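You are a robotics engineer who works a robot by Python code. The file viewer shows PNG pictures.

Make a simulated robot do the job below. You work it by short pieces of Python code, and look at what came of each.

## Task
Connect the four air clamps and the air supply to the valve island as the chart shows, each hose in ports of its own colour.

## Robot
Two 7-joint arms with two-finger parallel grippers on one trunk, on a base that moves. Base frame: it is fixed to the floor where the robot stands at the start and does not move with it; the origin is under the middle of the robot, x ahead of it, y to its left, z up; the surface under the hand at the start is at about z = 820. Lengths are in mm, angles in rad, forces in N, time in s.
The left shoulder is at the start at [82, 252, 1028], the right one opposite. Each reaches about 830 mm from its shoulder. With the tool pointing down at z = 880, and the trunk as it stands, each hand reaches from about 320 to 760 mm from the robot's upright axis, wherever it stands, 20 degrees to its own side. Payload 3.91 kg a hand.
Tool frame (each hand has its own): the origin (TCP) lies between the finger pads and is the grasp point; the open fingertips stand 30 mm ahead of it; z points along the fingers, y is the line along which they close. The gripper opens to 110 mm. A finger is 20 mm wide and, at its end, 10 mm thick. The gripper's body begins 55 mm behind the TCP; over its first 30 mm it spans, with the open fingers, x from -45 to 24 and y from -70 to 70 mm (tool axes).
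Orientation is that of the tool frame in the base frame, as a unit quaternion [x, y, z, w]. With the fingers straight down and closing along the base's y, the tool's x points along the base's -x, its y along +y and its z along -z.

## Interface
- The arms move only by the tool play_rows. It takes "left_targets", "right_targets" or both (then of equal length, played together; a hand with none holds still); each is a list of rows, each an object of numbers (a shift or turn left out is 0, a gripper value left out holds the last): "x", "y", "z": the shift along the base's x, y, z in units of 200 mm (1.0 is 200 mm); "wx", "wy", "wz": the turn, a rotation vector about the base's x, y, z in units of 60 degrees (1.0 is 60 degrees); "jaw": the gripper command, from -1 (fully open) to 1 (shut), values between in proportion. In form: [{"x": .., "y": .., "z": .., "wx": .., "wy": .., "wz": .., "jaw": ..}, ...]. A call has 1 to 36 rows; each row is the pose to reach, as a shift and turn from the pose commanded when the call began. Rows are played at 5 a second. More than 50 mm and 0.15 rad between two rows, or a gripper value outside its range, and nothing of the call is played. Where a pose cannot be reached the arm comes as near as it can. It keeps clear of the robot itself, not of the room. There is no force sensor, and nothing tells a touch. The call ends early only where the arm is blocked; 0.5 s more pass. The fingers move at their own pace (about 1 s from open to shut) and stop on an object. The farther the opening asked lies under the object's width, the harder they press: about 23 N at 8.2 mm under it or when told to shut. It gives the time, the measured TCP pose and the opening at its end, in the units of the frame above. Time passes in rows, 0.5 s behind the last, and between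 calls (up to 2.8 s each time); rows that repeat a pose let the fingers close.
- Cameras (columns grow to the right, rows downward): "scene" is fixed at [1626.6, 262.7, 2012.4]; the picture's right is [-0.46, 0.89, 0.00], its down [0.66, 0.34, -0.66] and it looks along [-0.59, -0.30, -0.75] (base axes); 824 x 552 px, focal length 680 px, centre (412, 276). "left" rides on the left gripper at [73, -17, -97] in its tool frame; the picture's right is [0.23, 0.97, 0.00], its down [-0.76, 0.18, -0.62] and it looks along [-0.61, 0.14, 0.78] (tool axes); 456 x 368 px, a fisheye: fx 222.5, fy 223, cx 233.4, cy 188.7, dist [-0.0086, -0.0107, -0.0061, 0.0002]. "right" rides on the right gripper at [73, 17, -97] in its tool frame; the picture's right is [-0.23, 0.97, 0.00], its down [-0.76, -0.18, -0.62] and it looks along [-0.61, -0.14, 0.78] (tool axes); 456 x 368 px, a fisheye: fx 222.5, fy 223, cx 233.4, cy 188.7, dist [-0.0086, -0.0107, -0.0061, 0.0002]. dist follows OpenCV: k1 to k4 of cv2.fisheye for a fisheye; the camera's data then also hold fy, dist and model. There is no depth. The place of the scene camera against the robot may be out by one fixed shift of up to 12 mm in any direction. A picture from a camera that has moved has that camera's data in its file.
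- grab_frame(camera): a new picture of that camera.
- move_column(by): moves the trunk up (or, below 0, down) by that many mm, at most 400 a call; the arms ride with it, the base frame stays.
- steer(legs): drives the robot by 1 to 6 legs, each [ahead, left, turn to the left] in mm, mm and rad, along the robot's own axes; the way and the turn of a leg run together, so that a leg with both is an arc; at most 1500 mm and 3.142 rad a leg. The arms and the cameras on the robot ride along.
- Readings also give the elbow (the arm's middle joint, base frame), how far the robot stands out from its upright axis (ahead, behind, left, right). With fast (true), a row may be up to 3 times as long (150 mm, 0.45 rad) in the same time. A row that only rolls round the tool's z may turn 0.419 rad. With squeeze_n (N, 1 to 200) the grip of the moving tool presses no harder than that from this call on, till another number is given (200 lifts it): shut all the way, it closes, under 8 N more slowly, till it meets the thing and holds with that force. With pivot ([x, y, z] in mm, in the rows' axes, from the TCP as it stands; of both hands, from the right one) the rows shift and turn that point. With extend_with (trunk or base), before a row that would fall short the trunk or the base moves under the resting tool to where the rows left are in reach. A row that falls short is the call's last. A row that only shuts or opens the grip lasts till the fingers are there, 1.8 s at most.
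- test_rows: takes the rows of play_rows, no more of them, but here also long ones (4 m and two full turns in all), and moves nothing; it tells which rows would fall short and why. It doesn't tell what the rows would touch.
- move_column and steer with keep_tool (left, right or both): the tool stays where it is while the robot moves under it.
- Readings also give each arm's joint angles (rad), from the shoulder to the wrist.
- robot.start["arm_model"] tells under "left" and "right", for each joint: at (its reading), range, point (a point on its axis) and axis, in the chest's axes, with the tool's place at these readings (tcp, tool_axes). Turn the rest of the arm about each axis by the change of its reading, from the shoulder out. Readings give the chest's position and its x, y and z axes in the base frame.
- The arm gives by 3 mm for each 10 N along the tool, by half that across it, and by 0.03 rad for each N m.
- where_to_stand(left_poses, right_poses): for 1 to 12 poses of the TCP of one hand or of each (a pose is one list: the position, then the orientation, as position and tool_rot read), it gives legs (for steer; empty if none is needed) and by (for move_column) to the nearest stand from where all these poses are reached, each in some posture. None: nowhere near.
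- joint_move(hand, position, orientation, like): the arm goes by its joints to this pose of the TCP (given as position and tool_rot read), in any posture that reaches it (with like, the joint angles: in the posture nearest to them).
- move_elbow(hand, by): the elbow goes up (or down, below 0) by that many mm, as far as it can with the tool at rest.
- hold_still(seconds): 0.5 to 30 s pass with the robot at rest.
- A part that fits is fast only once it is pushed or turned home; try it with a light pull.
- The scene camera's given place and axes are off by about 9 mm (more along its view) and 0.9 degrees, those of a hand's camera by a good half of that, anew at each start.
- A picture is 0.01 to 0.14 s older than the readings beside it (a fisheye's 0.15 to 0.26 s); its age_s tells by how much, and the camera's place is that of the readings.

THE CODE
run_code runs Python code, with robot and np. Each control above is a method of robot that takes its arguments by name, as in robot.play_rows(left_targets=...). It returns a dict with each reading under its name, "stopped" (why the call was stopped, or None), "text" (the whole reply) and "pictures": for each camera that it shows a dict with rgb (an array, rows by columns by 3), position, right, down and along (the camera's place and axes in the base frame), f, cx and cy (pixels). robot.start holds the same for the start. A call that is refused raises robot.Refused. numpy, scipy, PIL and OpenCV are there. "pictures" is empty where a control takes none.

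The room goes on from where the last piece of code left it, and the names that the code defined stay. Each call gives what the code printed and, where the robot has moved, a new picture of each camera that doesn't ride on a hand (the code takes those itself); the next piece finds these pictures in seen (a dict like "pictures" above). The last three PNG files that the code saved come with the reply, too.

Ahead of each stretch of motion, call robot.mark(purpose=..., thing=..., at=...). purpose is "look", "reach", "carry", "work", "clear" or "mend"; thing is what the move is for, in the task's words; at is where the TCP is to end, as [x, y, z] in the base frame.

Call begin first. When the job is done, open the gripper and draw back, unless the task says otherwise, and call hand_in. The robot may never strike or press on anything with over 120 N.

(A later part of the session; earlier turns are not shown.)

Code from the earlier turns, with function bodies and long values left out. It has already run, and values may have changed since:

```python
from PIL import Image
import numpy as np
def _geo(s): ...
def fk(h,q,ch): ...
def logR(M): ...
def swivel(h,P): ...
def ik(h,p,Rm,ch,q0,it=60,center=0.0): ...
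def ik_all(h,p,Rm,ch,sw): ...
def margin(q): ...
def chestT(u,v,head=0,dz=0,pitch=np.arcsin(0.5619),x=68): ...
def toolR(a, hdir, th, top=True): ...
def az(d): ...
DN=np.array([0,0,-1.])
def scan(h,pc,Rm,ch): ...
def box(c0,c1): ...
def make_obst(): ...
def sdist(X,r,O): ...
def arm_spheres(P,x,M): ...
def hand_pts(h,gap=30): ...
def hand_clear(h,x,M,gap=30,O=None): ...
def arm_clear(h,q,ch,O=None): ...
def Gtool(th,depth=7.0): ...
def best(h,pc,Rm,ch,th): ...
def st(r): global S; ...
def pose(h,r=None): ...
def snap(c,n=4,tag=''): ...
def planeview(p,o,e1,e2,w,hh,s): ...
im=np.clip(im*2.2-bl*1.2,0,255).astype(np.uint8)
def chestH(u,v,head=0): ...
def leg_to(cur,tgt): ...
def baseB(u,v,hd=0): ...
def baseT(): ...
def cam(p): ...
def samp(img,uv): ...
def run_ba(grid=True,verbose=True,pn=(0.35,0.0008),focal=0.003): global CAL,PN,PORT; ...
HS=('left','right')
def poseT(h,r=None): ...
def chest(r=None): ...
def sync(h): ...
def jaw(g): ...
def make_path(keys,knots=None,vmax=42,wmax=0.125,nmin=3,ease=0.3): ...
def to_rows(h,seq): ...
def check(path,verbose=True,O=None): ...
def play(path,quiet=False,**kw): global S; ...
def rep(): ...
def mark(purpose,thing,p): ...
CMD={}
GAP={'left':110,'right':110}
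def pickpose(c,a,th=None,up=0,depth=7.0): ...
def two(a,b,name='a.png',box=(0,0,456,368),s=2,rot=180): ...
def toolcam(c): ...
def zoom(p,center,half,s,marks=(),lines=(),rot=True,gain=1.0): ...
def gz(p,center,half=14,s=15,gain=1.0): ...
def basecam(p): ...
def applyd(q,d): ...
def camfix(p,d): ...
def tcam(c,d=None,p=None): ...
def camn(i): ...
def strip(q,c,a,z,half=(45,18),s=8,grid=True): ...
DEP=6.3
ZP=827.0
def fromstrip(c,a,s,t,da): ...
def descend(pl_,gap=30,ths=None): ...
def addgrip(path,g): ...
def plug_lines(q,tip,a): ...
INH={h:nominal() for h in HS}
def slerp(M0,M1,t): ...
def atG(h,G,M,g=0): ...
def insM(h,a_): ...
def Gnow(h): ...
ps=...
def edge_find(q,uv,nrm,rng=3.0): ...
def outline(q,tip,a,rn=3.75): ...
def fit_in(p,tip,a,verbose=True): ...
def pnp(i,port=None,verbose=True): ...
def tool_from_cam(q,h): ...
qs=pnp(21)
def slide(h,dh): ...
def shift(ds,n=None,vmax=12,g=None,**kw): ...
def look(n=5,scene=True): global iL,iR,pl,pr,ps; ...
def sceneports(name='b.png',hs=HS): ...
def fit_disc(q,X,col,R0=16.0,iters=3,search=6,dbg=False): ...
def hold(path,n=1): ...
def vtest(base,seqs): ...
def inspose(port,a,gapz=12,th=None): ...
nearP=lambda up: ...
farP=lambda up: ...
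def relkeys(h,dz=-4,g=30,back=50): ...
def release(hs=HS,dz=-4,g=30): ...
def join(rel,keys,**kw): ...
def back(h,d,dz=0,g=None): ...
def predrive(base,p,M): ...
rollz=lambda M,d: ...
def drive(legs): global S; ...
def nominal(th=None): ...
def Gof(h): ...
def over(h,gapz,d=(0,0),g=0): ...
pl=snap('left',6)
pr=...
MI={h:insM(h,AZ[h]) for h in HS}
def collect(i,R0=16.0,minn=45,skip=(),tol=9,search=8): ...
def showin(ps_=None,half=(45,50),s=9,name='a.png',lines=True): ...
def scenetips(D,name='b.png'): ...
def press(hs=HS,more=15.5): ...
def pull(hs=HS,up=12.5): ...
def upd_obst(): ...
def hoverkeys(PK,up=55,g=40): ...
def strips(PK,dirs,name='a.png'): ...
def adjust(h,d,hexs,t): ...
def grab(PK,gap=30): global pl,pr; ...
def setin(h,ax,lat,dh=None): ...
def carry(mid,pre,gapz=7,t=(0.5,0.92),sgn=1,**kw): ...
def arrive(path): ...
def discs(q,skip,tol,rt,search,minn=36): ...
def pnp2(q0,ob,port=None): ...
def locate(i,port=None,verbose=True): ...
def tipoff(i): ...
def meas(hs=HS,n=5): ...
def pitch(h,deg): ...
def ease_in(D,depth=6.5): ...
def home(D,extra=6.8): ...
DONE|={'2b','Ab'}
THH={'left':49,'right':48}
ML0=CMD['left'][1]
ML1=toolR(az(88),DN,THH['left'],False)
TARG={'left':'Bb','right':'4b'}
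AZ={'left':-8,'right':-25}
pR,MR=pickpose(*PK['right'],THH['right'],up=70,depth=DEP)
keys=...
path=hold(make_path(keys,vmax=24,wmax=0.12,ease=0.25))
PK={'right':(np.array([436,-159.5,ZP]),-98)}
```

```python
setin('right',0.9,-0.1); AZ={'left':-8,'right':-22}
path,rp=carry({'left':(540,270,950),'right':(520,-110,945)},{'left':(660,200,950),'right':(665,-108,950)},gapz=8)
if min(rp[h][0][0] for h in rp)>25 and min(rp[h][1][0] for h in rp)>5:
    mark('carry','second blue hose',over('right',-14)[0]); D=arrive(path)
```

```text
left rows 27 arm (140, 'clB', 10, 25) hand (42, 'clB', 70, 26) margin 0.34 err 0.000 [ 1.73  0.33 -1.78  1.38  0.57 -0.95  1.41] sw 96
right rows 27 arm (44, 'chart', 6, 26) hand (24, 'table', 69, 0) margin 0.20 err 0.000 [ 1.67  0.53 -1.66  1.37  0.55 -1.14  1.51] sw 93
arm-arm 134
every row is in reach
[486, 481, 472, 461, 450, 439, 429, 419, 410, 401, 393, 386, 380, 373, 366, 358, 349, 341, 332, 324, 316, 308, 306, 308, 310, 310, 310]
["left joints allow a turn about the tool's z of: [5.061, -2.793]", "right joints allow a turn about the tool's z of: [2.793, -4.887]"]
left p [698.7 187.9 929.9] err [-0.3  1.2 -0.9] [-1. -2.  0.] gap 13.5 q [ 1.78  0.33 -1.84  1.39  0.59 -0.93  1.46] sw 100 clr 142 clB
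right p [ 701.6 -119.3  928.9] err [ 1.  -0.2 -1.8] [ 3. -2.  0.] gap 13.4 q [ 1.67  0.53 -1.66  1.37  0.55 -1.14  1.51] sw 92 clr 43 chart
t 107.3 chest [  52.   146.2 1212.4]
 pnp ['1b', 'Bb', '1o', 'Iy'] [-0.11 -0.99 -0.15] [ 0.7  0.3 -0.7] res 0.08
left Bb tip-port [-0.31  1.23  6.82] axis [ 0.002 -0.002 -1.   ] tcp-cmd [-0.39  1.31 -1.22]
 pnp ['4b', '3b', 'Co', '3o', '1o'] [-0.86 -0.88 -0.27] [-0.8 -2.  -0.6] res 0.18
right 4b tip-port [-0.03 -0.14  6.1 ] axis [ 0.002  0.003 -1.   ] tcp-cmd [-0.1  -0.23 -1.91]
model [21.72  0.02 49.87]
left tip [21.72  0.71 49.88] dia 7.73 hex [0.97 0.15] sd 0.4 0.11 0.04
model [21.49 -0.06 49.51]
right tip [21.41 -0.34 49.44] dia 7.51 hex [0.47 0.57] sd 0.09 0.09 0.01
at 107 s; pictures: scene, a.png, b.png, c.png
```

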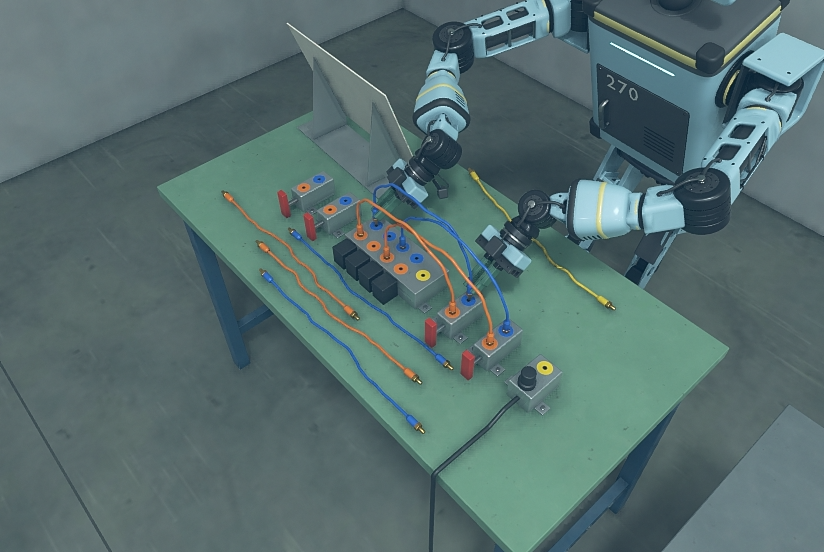

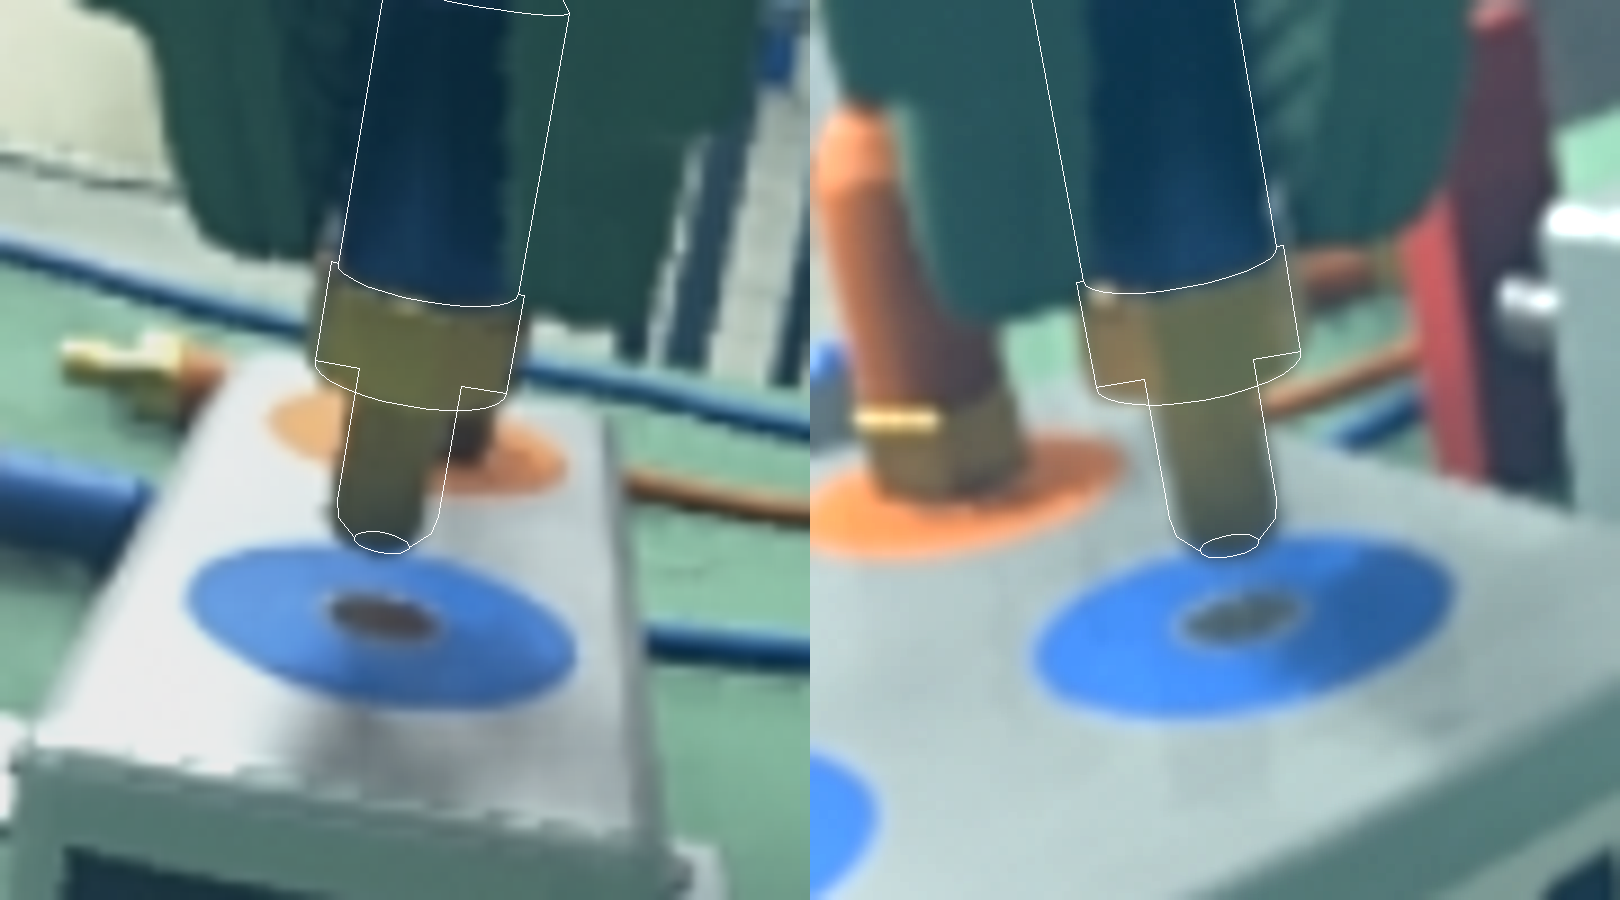

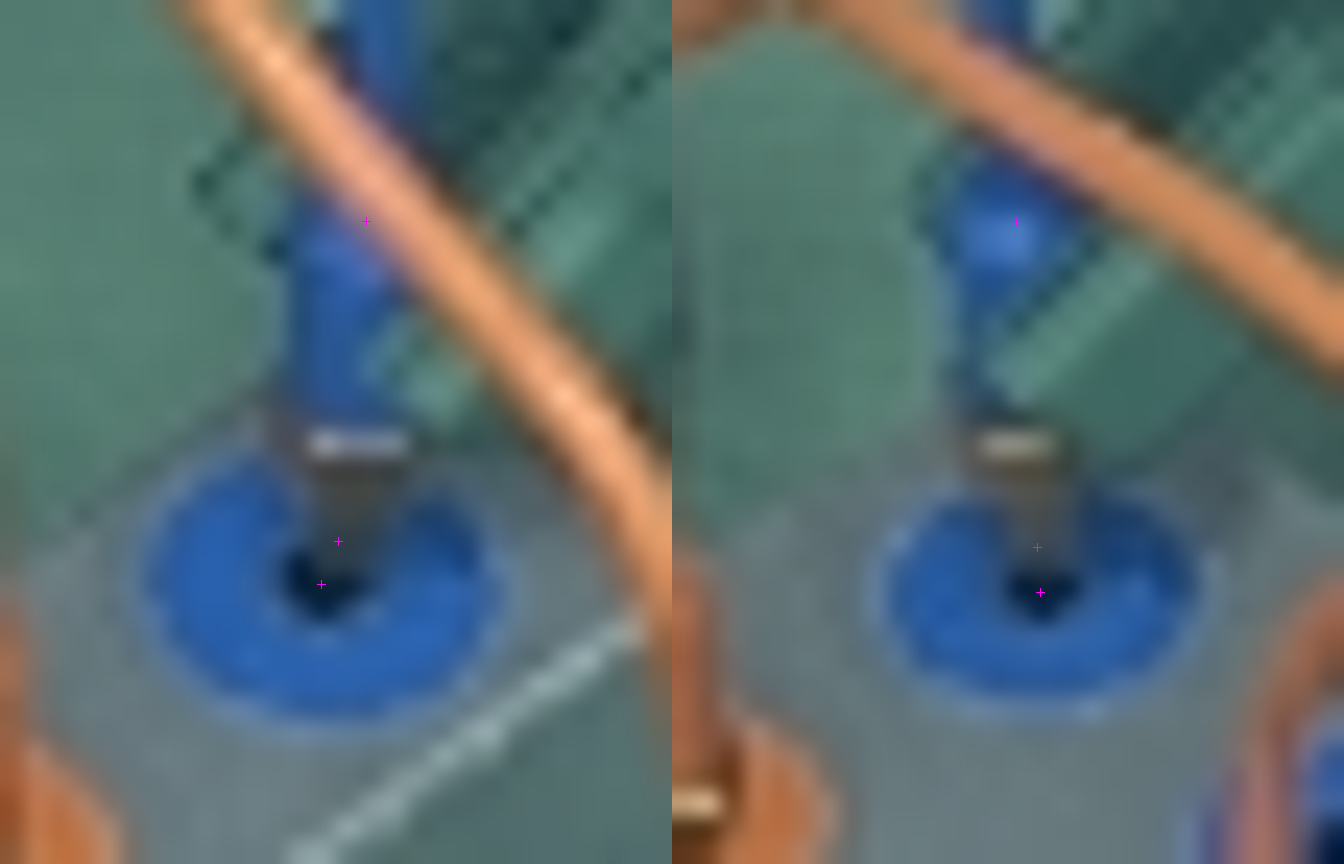

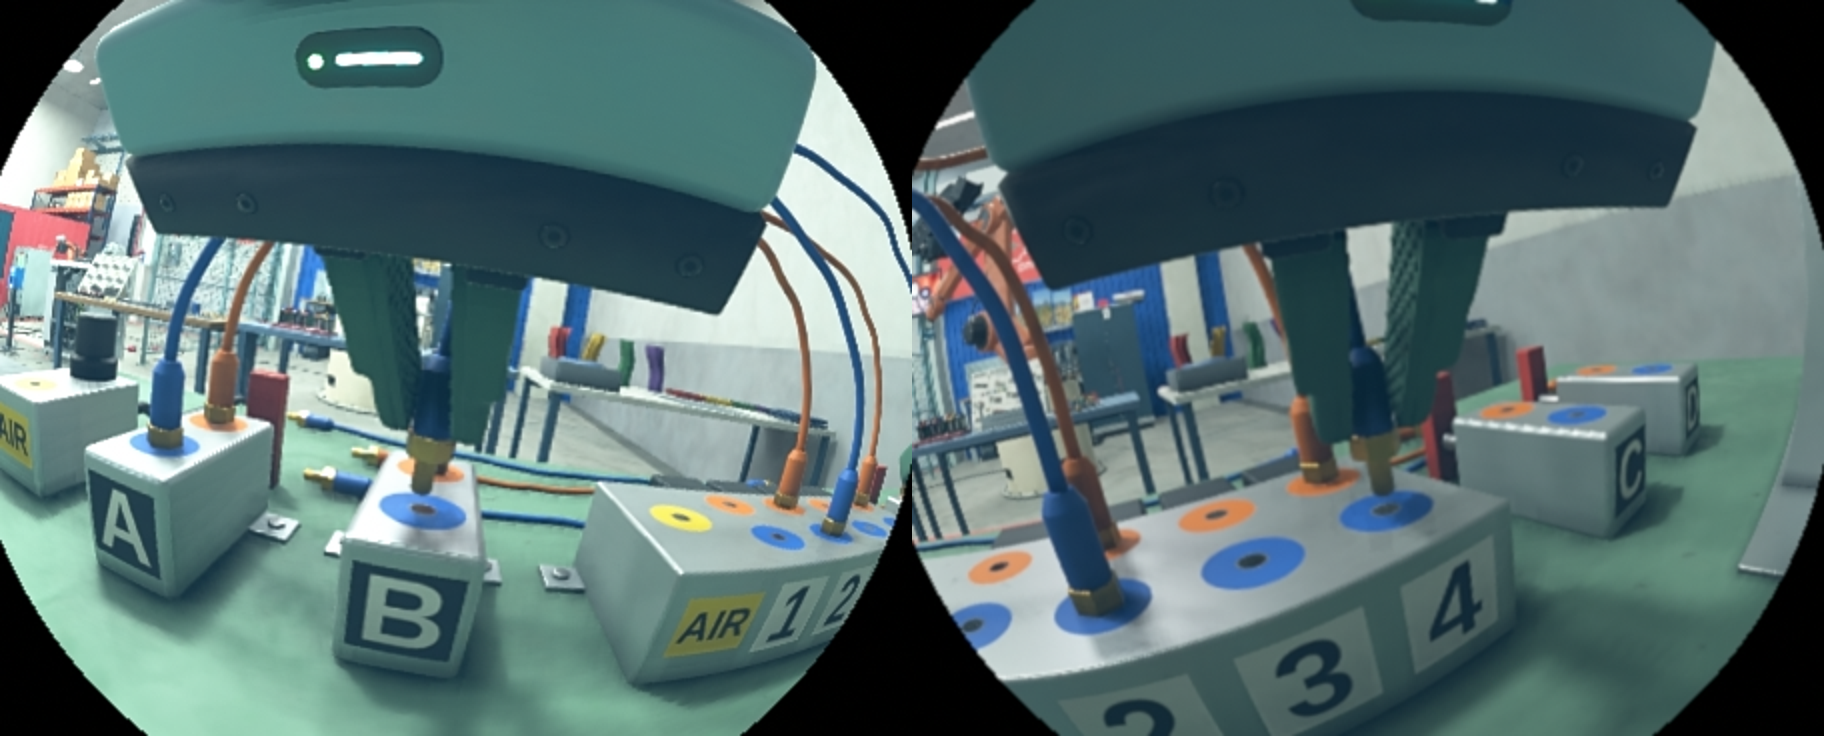

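```python
def lat(h,y): tip,a=INH[h]; tip=tip.copy(); tip[1]=y; INH[h]=(tip,a)
lat('left',0.6); slide('left',-0.6); lat('right',-0.3); pitch('left',0.7); pitch('right',0.7)
def insert(thing,hs=HS):
    D={h:tipoff(i) for h,i in (('left',iL),('right',iR)) if h in hs}
    mark('work',thing,over(hs[-1],-14)[0])
    D=ease_in(D); showin(name='c.png'); return home(D)
D=insert('second blue hose')
```

```text
pnp ['1b', 'Bb', '1o', 'Iy'] [-0.11 -0.99 -0.15] [ 0.7  0.3 -0.7] res 0.08
left Bb tip-port [-0.84  1.8   7.06] axis [-0.011 -0.    -1.   ] tcp-cmd [-0.39  1.31 -1.22]
 pnp ['4b', '3b', 'Co', '3o', '1o'] [-0.86 -0.88 -0.27] [-0.8 -2.  -0.6] res 0.18
right 4b tip-port [-0.12 -0.37  6.1 ] axis [-0.01   0.007 -1.   ] tcp-cmd [-0.1  -0.23 -1.91]
["left joints allow a turn about the tool's z of: [5.061, -2.793]", "right joints allow a turn about the tool's z of: [2.618, -5.061]"]
 pnp ['Bb'] [-0.68 -0.25 -0.04] [ 0.4 -1.  -0.3] res 0.00
left Bb tip-port [ 0.23 -0.09 -3.3 ] axis [ 0.007  0.    -1.   ] tcp-cmd [-0.42  1.15  1.85]
 pnp ['Cb', '4b', '3b', '3o', '1o'] [-0.41 -0.22  0.22] [ 1.6 -1.3 -0.6] res 0.21
right 4b tip-port [-0.02  0.09 -3.44] axis [-0.001 -0.    -1.   ] tcp-cmd [-0.02 -0.02  1.17]
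["left joints allow a turn about the tool's z of: [5.061, -2.793]", "right joints allow a turn about the tool's z of: [2.618, -5.061]"]
 pnp ['Bb', 'Iy'] [-0.24 -1.33 -0.17] [ 1.5  0.  -1.1] res 0.07
left Bb tip-port [  0.28  -0.06 -13.61] axis [ 0.023 -0.003 -1.   ] tcp-cmd [-1.15  1.23  8.66]
 pnp ['4b', '3b', '3o', '1o'] [-1.07 -0.95 -0.1 ] [ 0.7 -0.5 -2.7] res 0.07
right 4b tip-port [  0.17  -0.03 -13.95] axis [ 0.012 -0.003 -1.   ] tcp-cmd [-0.42  0.02  7.73]
left p [697.6 187.  908.8] err [-1.7  2.1  9.4] [ -1. -23.   2.] gap 13.5 q [ 1.72  0.31 -1.84  1.35  0.49 -0.91  1.5 ] sw 99 clr 123 clB
right p [ 701.1 -117.1  909.1] err [0.9 1.3 8.6] [ -2. -15.  -2.] gap 13.4 q [ 1.64  0.51 -1.68  1.34  0.49 -1.1   1.56] sw 93 clr 43 chart
t 110.1 chest [  49.4  146.7 1211.1]
["left joints allow a turn about the tool's z of: [5.061, -2.793]", "right joints allow a turn about the tool's z of: [2.618, -5.061]"]
 pnp ['Bb', 'Iy'] [-0.06 -1.6  -0.52] [ 2.  -0.2 -1. ] res 0.06
left Bb tip-port [ -0.11   0.1  -13.68] axis [-0.008  0.004 -1.   ] tcp-cmd [-0.05  1.01 -4.54]
 pnp ['4b', '3b', '3o', '1o'] [ 0.19 -2.09 -0.49] [-2.   1.1 -1. ] res 0.07
right 4b tip-port [  0.07  -0.01 -14.01] axis [-0.014  0.003 -1.   ] tcp-cmd [ 0.73 -0.32 -4.82]
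left p [699.7 186.5 910.9] err [ 0.4  1.5 -2.4] [5. 6. 5.] gap 13.5 q [ 1.75  0.3  -1.86  1.36  0.55 -0.92  1.49] sw 100 clr 123 clB
right p [ 701.7 -120.1  910.4] err [ 1.5 -1.7 -3.2] [ 4. 16. -1.] gap 13.4 q [ 1.66  0.52 -1.67  1.35  0.53 -1.12  1.52] sw 93 clr 40 chart
t 111.2 chest [  54.   147.1 1207.7]
at 111 s; pictures: scene, c.png, b.png, a.png
```

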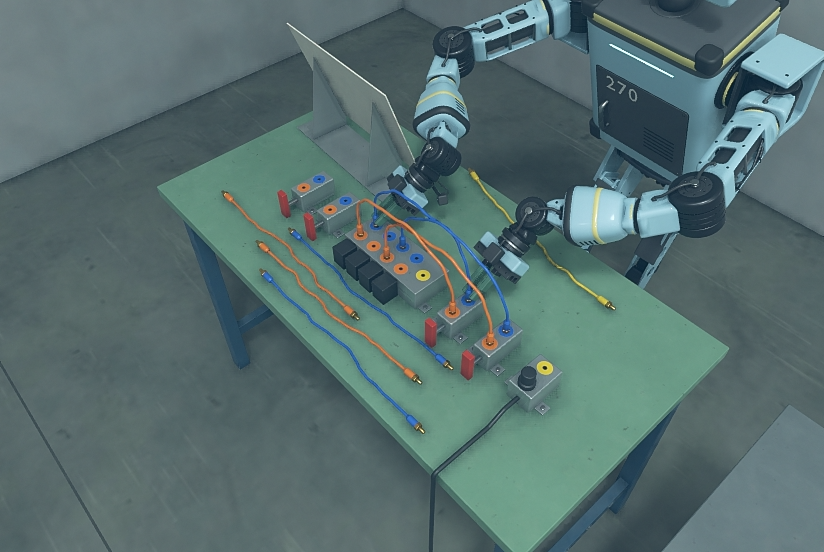

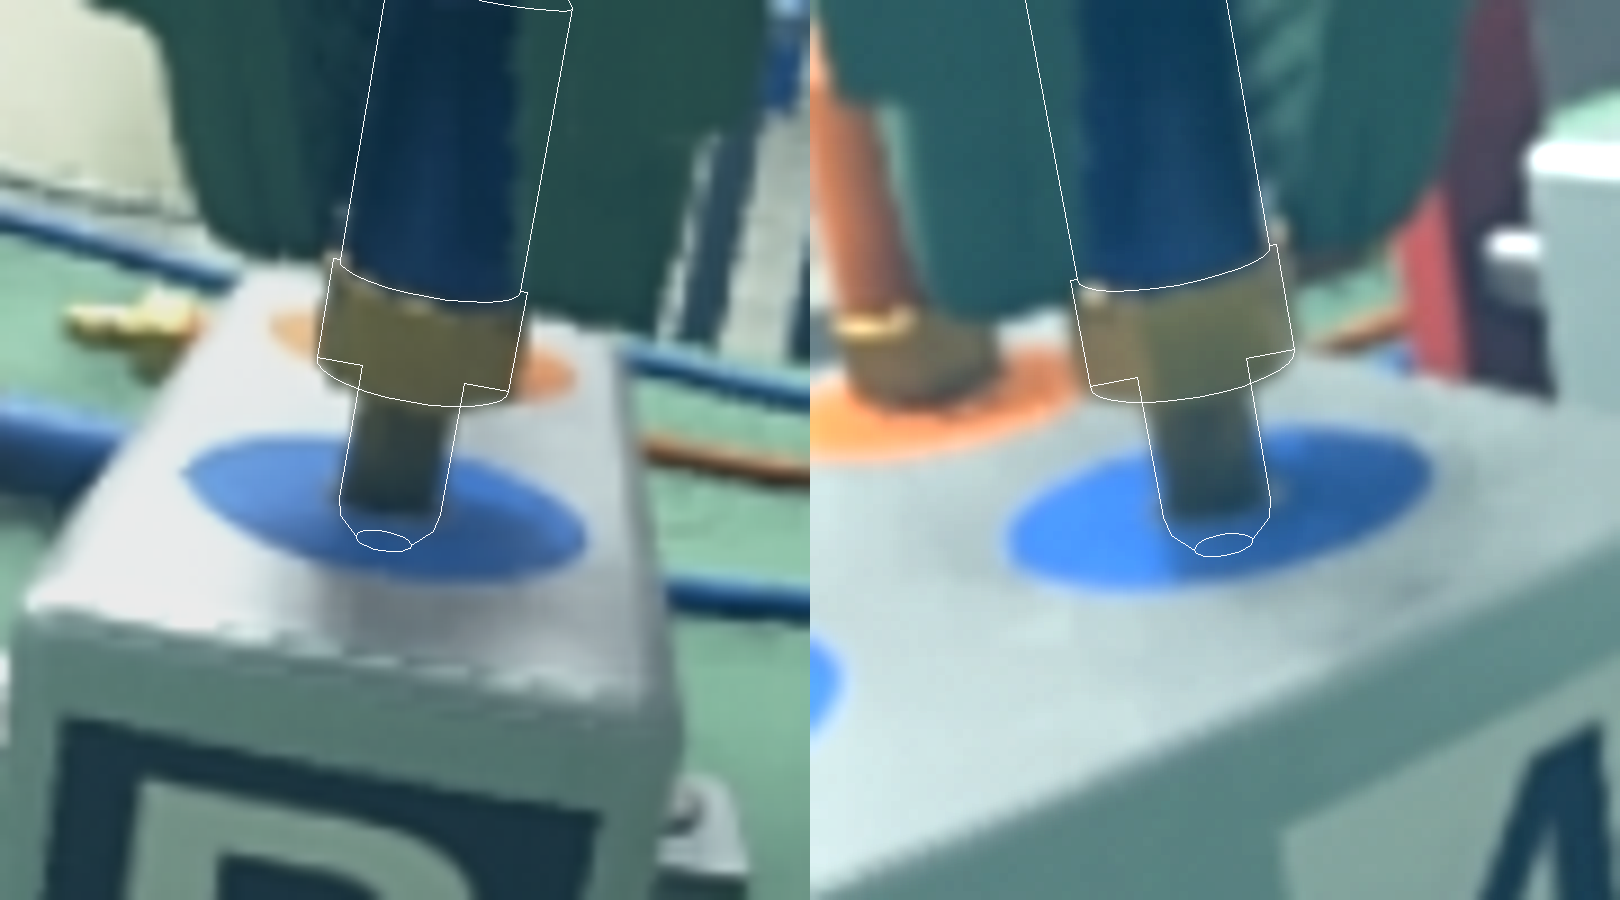

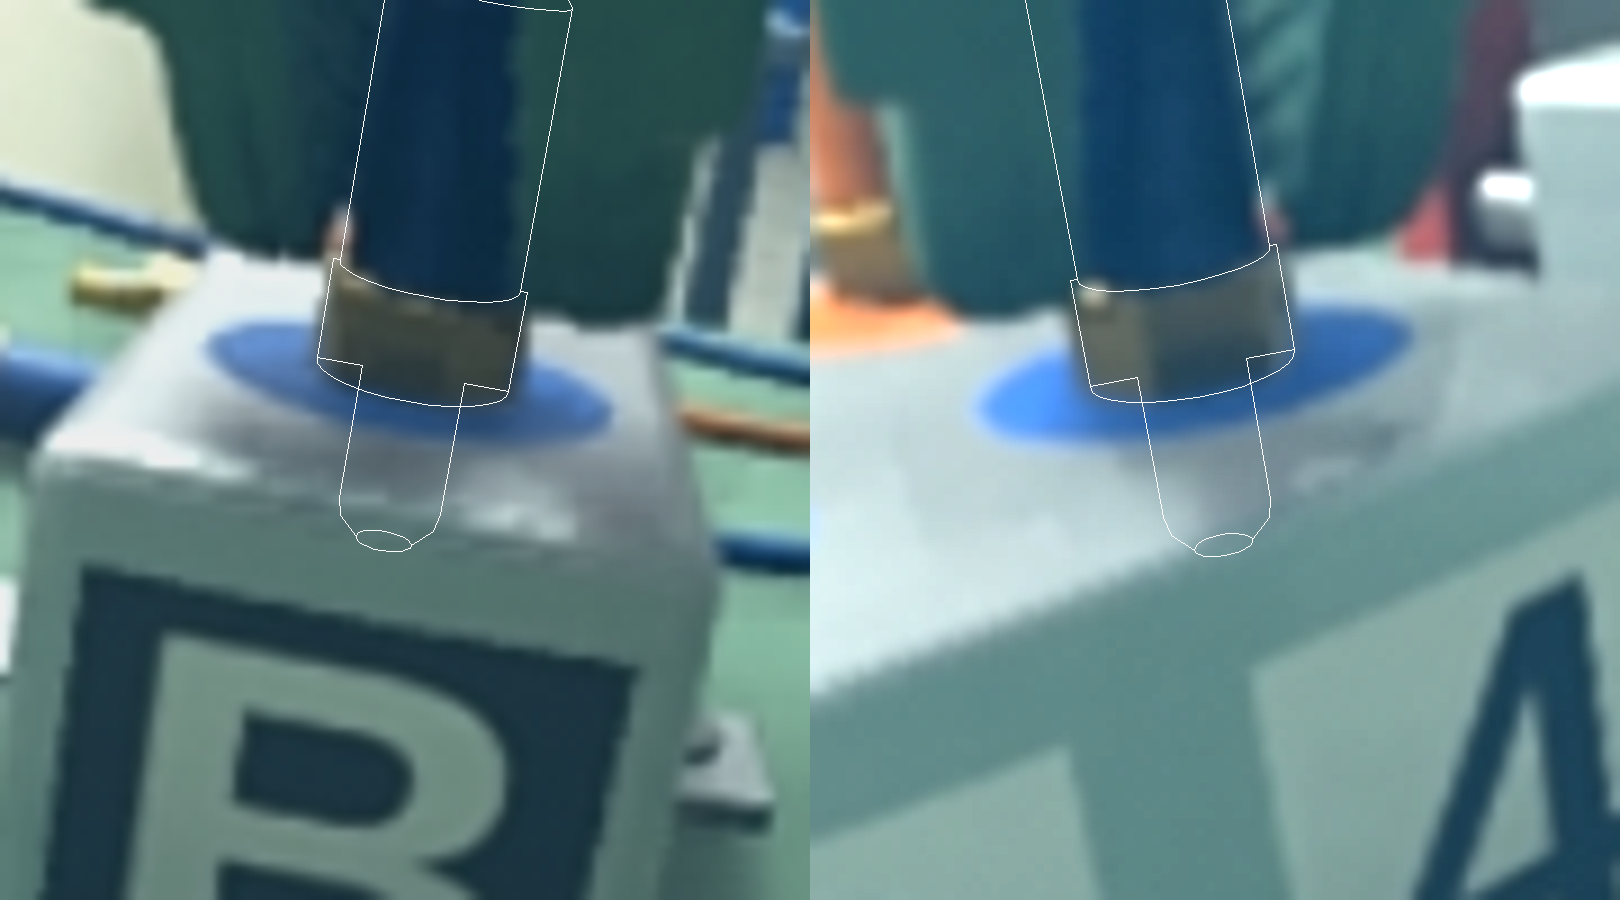

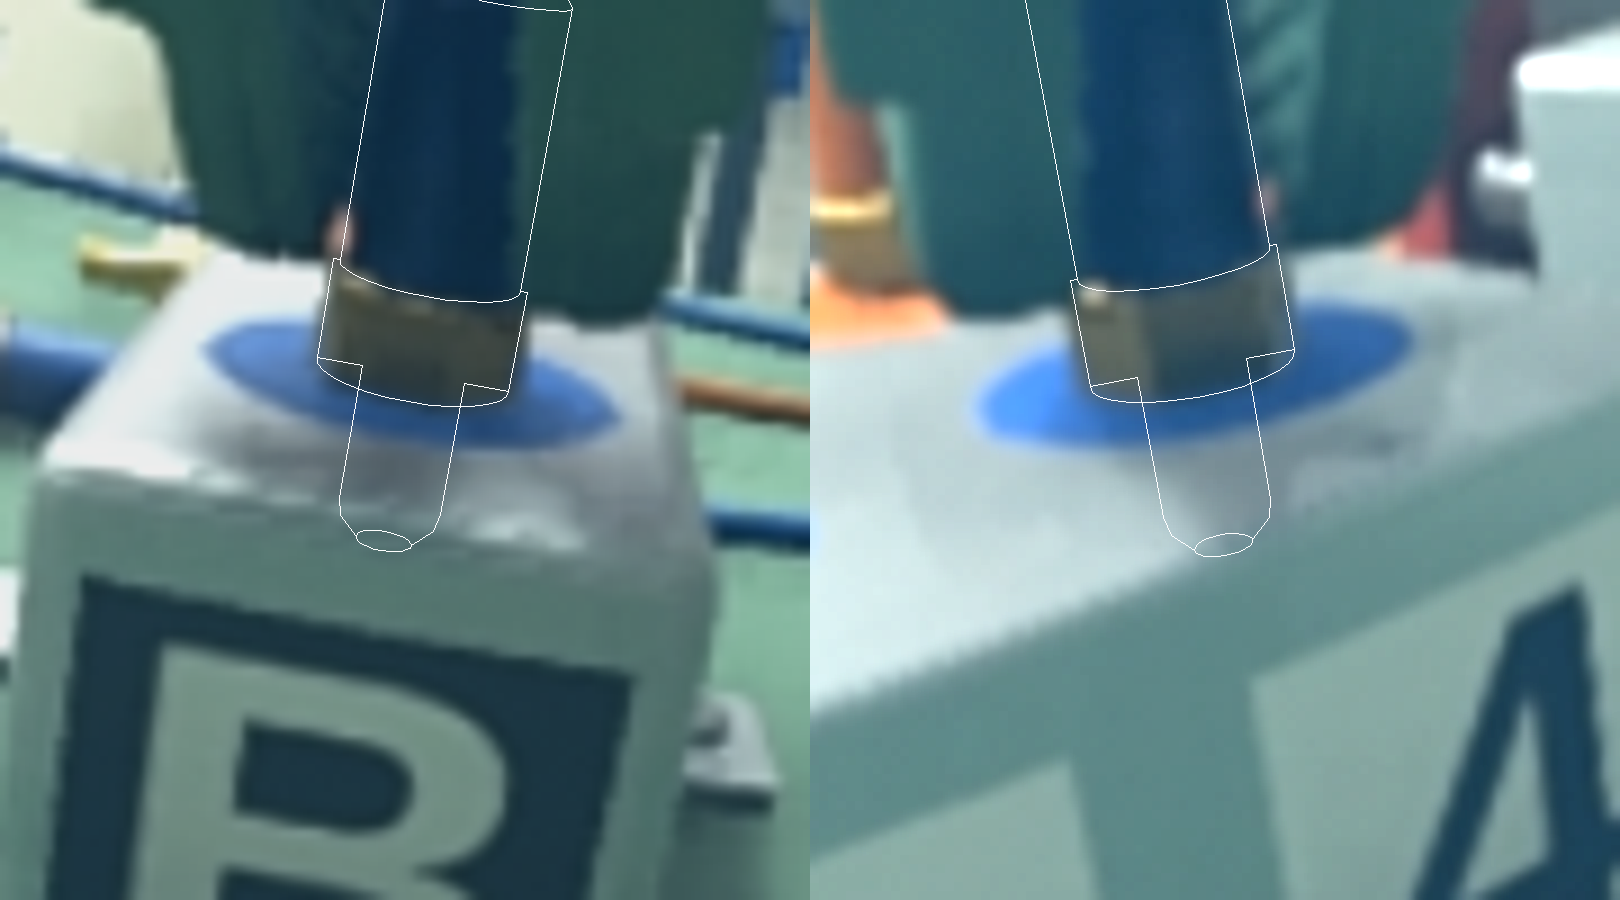

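```python
import inspect
print(DONE)
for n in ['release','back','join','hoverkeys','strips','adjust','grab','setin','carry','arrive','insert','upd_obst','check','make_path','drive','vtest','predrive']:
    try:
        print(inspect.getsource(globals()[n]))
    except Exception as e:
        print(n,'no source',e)
```

```text
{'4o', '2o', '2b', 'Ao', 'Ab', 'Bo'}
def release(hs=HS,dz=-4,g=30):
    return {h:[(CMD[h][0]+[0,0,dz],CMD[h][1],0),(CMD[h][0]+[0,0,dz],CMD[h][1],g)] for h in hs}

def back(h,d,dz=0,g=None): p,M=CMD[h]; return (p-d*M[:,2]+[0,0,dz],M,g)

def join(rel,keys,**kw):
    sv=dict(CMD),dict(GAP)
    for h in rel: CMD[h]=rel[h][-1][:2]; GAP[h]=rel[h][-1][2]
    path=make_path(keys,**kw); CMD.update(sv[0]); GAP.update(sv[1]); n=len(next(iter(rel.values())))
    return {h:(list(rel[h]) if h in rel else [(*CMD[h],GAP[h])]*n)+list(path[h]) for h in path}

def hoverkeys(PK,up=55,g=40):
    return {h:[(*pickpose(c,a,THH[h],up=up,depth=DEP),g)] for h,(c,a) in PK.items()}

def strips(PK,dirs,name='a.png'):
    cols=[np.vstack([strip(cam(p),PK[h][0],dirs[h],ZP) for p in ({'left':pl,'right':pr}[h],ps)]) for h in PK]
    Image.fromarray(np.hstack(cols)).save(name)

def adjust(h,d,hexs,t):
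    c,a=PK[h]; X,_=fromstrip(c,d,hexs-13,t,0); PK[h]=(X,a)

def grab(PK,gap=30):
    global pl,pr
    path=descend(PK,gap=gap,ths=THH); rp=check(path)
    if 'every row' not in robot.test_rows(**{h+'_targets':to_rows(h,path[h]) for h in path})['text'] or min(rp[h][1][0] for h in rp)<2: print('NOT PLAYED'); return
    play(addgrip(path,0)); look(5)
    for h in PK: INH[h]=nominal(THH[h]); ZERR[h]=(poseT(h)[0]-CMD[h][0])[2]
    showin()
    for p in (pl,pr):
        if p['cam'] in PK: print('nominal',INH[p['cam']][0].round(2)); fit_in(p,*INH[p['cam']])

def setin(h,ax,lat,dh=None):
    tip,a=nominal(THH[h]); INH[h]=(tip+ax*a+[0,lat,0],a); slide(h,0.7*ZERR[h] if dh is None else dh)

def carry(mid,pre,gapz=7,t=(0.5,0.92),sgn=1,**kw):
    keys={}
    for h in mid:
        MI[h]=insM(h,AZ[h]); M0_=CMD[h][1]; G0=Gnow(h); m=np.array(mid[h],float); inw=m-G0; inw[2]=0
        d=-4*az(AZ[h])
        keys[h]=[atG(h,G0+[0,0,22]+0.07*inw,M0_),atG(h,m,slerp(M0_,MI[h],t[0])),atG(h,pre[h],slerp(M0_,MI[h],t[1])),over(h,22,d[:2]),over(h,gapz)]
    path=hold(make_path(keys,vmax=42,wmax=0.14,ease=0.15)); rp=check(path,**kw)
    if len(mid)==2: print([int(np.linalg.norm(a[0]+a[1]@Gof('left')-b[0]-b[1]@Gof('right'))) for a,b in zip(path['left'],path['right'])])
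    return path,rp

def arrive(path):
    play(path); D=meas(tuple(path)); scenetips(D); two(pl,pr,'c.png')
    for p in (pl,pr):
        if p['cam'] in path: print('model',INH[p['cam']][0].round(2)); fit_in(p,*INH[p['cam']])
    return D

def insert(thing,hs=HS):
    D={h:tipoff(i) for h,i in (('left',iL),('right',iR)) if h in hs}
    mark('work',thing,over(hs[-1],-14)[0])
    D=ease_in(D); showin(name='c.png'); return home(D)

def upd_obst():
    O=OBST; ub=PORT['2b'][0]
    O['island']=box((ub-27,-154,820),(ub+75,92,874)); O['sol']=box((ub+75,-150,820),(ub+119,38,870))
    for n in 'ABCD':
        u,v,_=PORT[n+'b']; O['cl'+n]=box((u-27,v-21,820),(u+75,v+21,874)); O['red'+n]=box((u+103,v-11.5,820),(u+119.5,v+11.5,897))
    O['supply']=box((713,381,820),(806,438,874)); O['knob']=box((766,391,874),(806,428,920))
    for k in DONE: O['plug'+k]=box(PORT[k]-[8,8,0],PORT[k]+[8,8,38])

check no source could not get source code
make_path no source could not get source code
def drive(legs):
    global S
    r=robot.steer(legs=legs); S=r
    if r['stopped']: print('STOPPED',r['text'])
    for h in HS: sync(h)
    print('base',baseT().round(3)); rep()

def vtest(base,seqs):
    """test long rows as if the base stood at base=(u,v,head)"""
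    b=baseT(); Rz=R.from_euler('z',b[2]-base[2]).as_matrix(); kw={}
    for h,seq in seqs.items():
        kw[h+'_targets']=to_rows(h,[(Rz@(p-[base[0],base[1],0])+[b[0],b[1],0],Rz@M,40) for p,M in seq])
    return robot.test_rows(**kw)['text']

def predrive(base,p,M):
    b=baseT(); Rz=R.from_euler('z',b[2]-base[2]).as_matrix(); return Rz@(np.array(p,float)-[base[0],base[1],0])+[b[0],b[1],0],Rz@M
at 111 s; pictures: none, as the robot has not moved
```

```python
look(0); rep(); two(pl,pr,'a.png')
im=Image.fromarray(ps['rgb']); im=im.crop((150,100,700,500)).resize((1375,1000),Image.LANCZOS); im.save('b.png')
print(CMD, GAP, THH, AZ, TARG)
```

```text
Traceback (most recent call last):
  File "code79", line 1, in <module>
    look(0); rep(); two(pl,pr,'a.png')
    ~~~~^^^
  File "code36", line 15, in look
    pl=snap('left',n); iL=len(PICS)-1; pr=snap('right',n); iR=len(PICS)-1
  File "code14", line 17, in snap
    p=dict(p); p['rgb']=np.clip(np.mean(ims,0)+0.5,0,255).astype(np.uint8); p['cam']=c; p['tag']=tag; p['r']={k:v for k,v in r.items() if k!='pictures'}; p['S']={k:v for k,v in S.items() if k!='pictures'}
           ^
UnboundLocalError: cannot access local variable 'p' where it is not associated with a value
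at 111 s; pictures: none, as the robot has not moved
```

```python
look(2); rep(); two(pl,pr,'a.png')
im=Image.fromarray(ps['rgb']); im=im.crop((150,100,700,500)).resize((1375,1000),Image.LANCZOS); im.save('b.png')
print(CMD, GAP, THH, AZ, TARG)
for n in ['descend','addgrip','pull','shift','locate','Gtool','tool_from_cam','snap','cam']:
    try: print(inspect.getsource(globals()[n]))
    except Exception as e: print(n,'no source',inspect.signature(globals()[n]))
```

```text
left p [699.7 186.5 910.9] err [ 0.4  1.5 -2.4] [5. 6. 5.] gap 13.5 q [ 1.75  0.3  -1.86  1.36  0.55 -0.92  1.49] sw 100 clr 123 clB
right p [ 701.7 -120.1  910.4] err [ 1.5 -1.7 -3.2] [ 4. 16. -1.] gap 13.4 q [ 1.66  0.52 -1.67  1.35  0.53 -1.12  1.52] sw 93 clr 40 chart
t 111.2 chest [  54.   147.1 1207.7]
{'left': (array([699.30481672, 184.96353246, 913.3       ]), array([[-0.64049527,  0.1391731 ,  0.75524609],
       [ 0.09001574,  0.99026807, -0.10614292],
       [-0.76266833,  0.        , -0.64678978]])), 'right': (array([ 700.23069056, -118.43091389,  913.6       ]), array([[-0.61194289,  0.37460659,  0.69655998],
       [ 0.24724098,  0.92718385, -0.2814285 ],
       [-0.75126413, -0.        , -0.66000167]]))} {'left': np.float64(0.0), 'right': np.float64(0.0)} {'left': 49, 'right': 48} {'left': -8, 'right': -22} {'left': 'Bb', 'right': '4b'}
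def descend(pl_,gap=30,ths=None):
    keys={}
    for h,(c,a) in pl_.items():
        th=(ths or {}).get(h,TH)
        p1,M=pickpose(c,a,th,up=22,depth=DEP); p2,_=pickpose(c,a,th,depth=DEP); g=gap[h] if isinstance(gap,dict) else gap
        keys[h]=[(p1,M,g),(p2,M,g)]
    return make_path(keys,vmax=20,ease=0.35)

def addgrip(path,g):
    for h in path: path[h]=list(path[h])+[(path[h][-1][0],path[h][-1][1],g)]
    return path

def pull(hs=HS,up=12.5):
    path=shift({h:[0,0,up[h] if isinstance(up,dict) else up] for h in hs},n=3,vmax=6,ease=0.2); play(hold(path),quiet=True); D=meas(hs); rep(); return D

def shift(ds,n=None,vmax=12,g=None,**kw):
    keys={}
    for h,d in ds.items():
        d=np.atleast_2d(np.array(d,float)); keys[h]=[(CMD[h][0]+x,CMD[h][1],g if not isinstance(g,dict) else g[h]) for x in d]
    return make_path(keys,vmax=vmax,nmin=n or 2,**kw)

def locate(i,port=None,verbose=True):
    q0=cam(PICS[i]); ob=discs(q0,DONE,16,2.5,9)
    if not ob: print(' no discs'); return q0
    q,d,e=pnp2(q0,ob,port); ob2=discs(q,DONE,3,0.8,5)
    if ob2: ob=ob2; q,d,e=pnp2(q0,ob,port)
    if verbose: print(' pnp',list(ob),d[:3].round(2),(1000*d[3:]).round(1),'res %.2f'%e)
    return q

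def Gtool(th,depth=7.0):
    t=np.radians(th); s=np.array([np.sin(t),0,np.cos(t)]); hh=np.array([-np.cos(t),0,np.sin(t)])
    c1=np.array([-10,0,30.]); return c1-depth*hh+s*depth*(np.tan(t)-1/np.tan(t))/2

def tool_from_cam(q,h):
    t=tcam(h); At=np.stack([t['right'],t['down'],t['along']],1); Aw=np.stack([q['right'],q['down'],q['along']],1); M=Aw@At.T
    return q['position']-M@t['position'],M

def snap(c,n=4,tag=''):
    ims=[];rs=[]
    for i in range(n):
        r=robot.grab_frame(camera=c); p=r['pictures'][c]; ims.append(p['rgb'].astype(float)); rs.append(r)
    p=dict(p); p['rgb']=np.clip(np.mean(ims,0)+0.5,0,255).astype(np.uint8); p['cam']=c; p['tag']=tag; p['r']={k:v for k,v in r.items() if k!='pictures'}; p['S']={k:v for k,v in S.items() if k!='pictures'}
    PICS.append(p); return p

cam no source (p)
at 111 s; pictures: a.png, b.png
```

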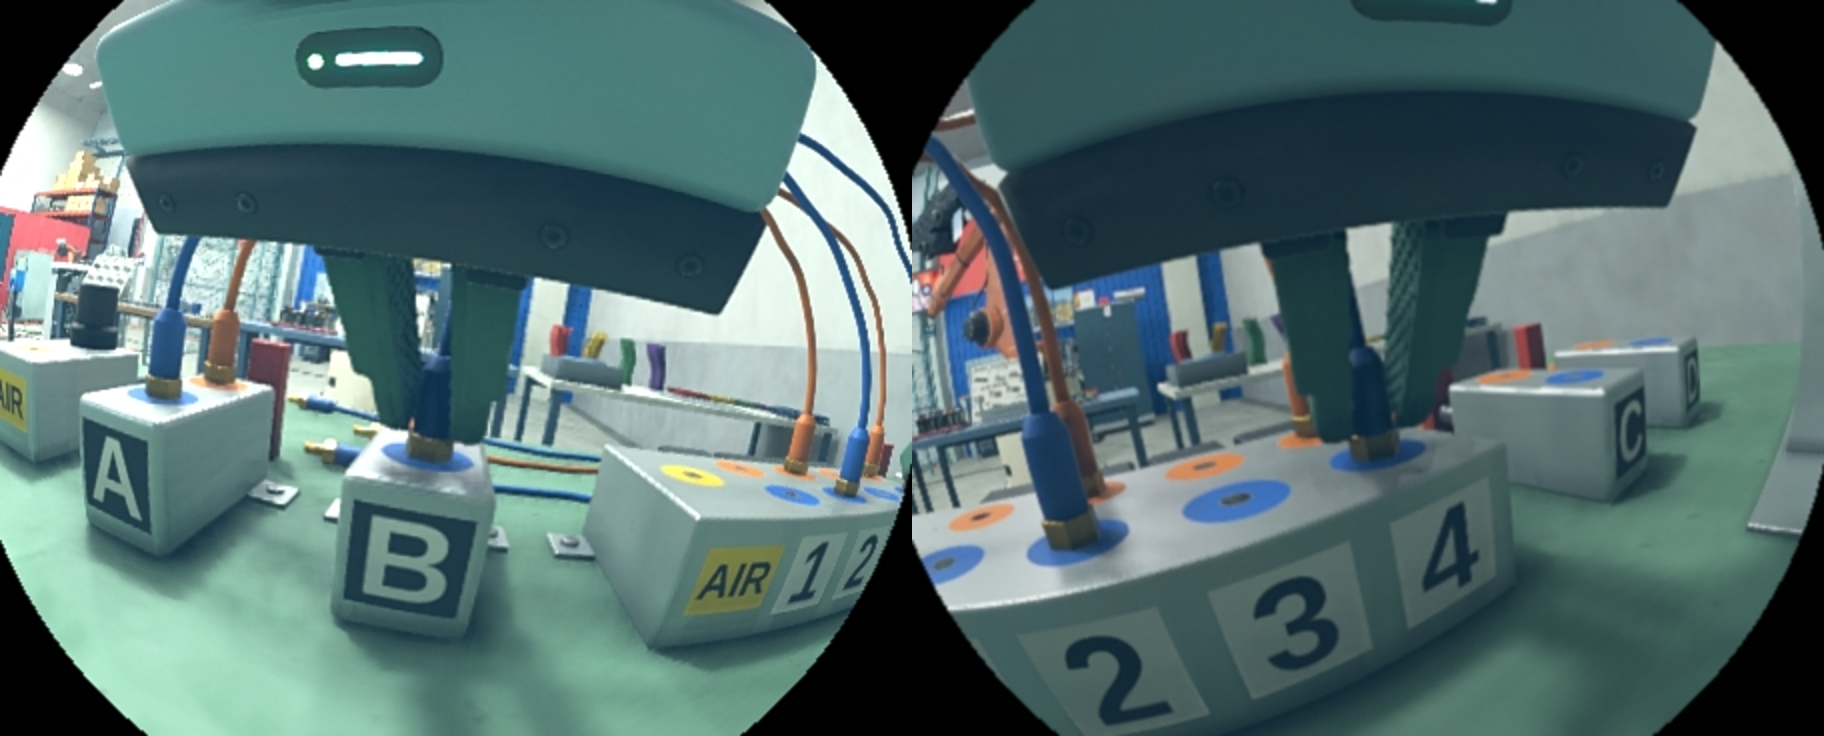

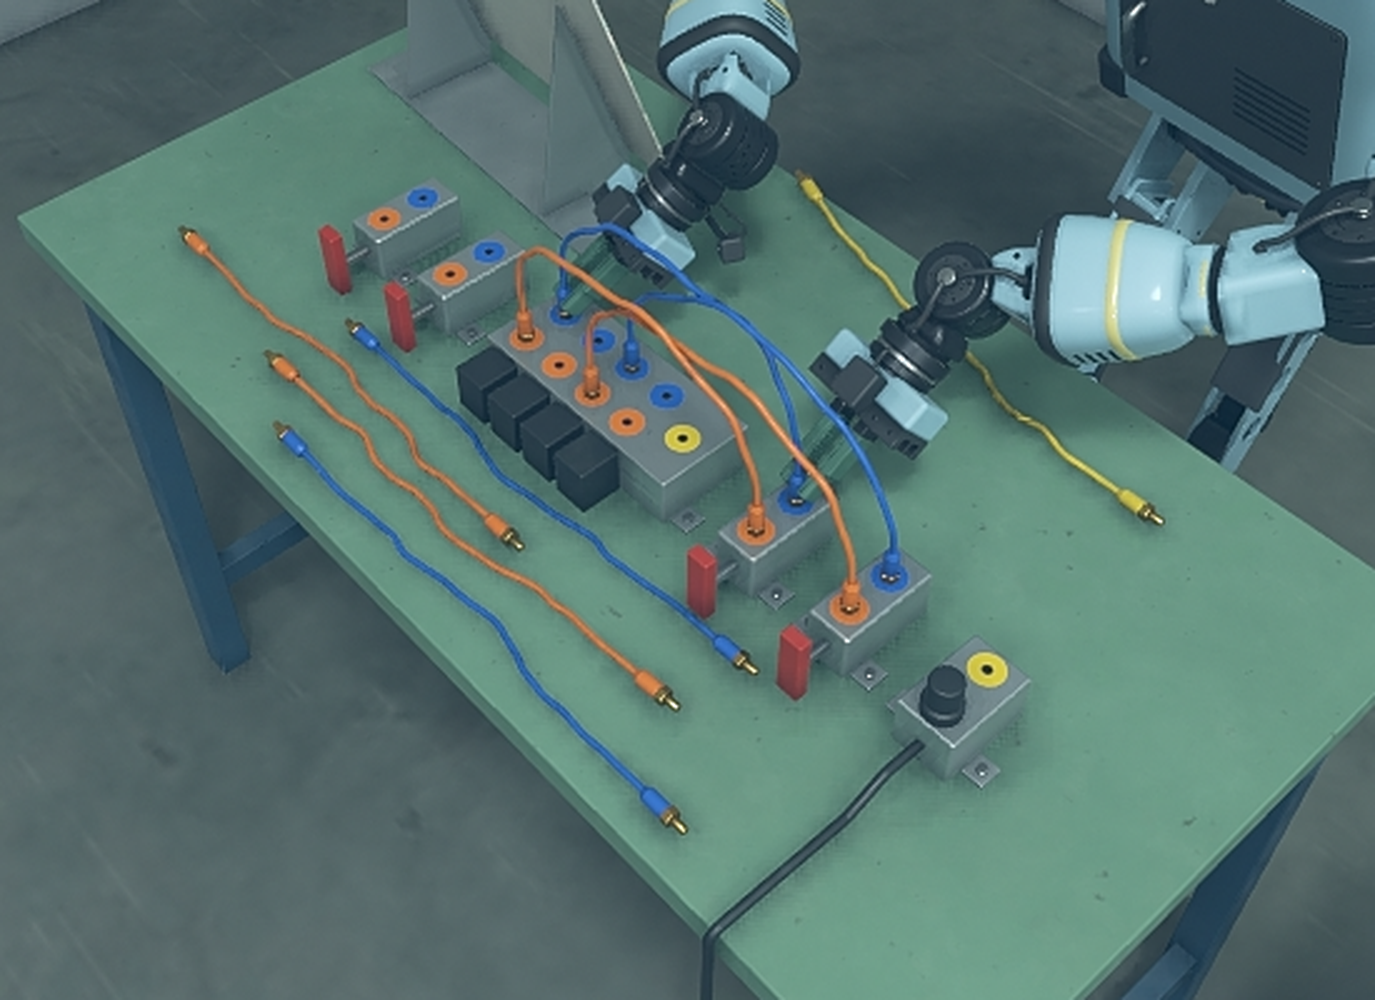

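```python
DONE|={'4b','Bb'}; upd_obst()
THH={'left':48,'right':48}
PK={'left':(np.array([470,360,ZP]),90),'right':(np.array([379,-132,ZP]),-106)}
cols=[strip(cam(ps),PK[h][0],PK[h][1],ZP) for h in PK]
cols2=[strip(qs,PK[h][0],PK[h][1],ZP) for h in PK]
Image.fromarray(np.vstack([np.hstack(cols),np.hstack(cols2)])).save('a.png')
b=baseT(); ch=chestH(*b)
for h in HS:
    c,a=PK[h]
    for th in (44,48,52):
        print(h,th,[(da,best(h,c,toolR(az(a+da),DN,th,False),ch,th)) for da in (-14,-7,0,7,14)])
```

```text
left 44 [(-14, (110, 130, 3)), (-7, (110, 130, 3)), (0, (110, 130, 3)), (7, (110, 130, 3)), (14, (110, 130, 3))]
left 48 [(-14, (100, 130, 4)), (-7, (100, 130, 4)), (0, (100, 130, 4)), (7, (100, 130, 4)), (14, (100, 130, 4))]
left 52 [(-14, (100, 130, 4)), (-7, (100, 130, 4)), (0, (100, 130, 4)), (7, (100, 130, 4)), (14, (100, 130, 4))]
right 44 [(-14, (110, 130, 3)), (-7, (110, 130, 3)), (0, (110, 130, 3)), (7, (110, 130, 3)), (14, (110, 130, 3))]
right 48 [(-14, (100, 130, 4)), (-7, (100, 130, 4)), (0, (100, 130, 4)), (7, (100, 130, 4)), (14, (100, 130, 4))]
right 52 [(-14, (100, 130, 4)), (-7, (100, 130, 4)), (0, (100, 130, 4)), (7, (100, 130, 4)), (14, (100, 120, 3))]
at 111 s; pictures: a.png
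```

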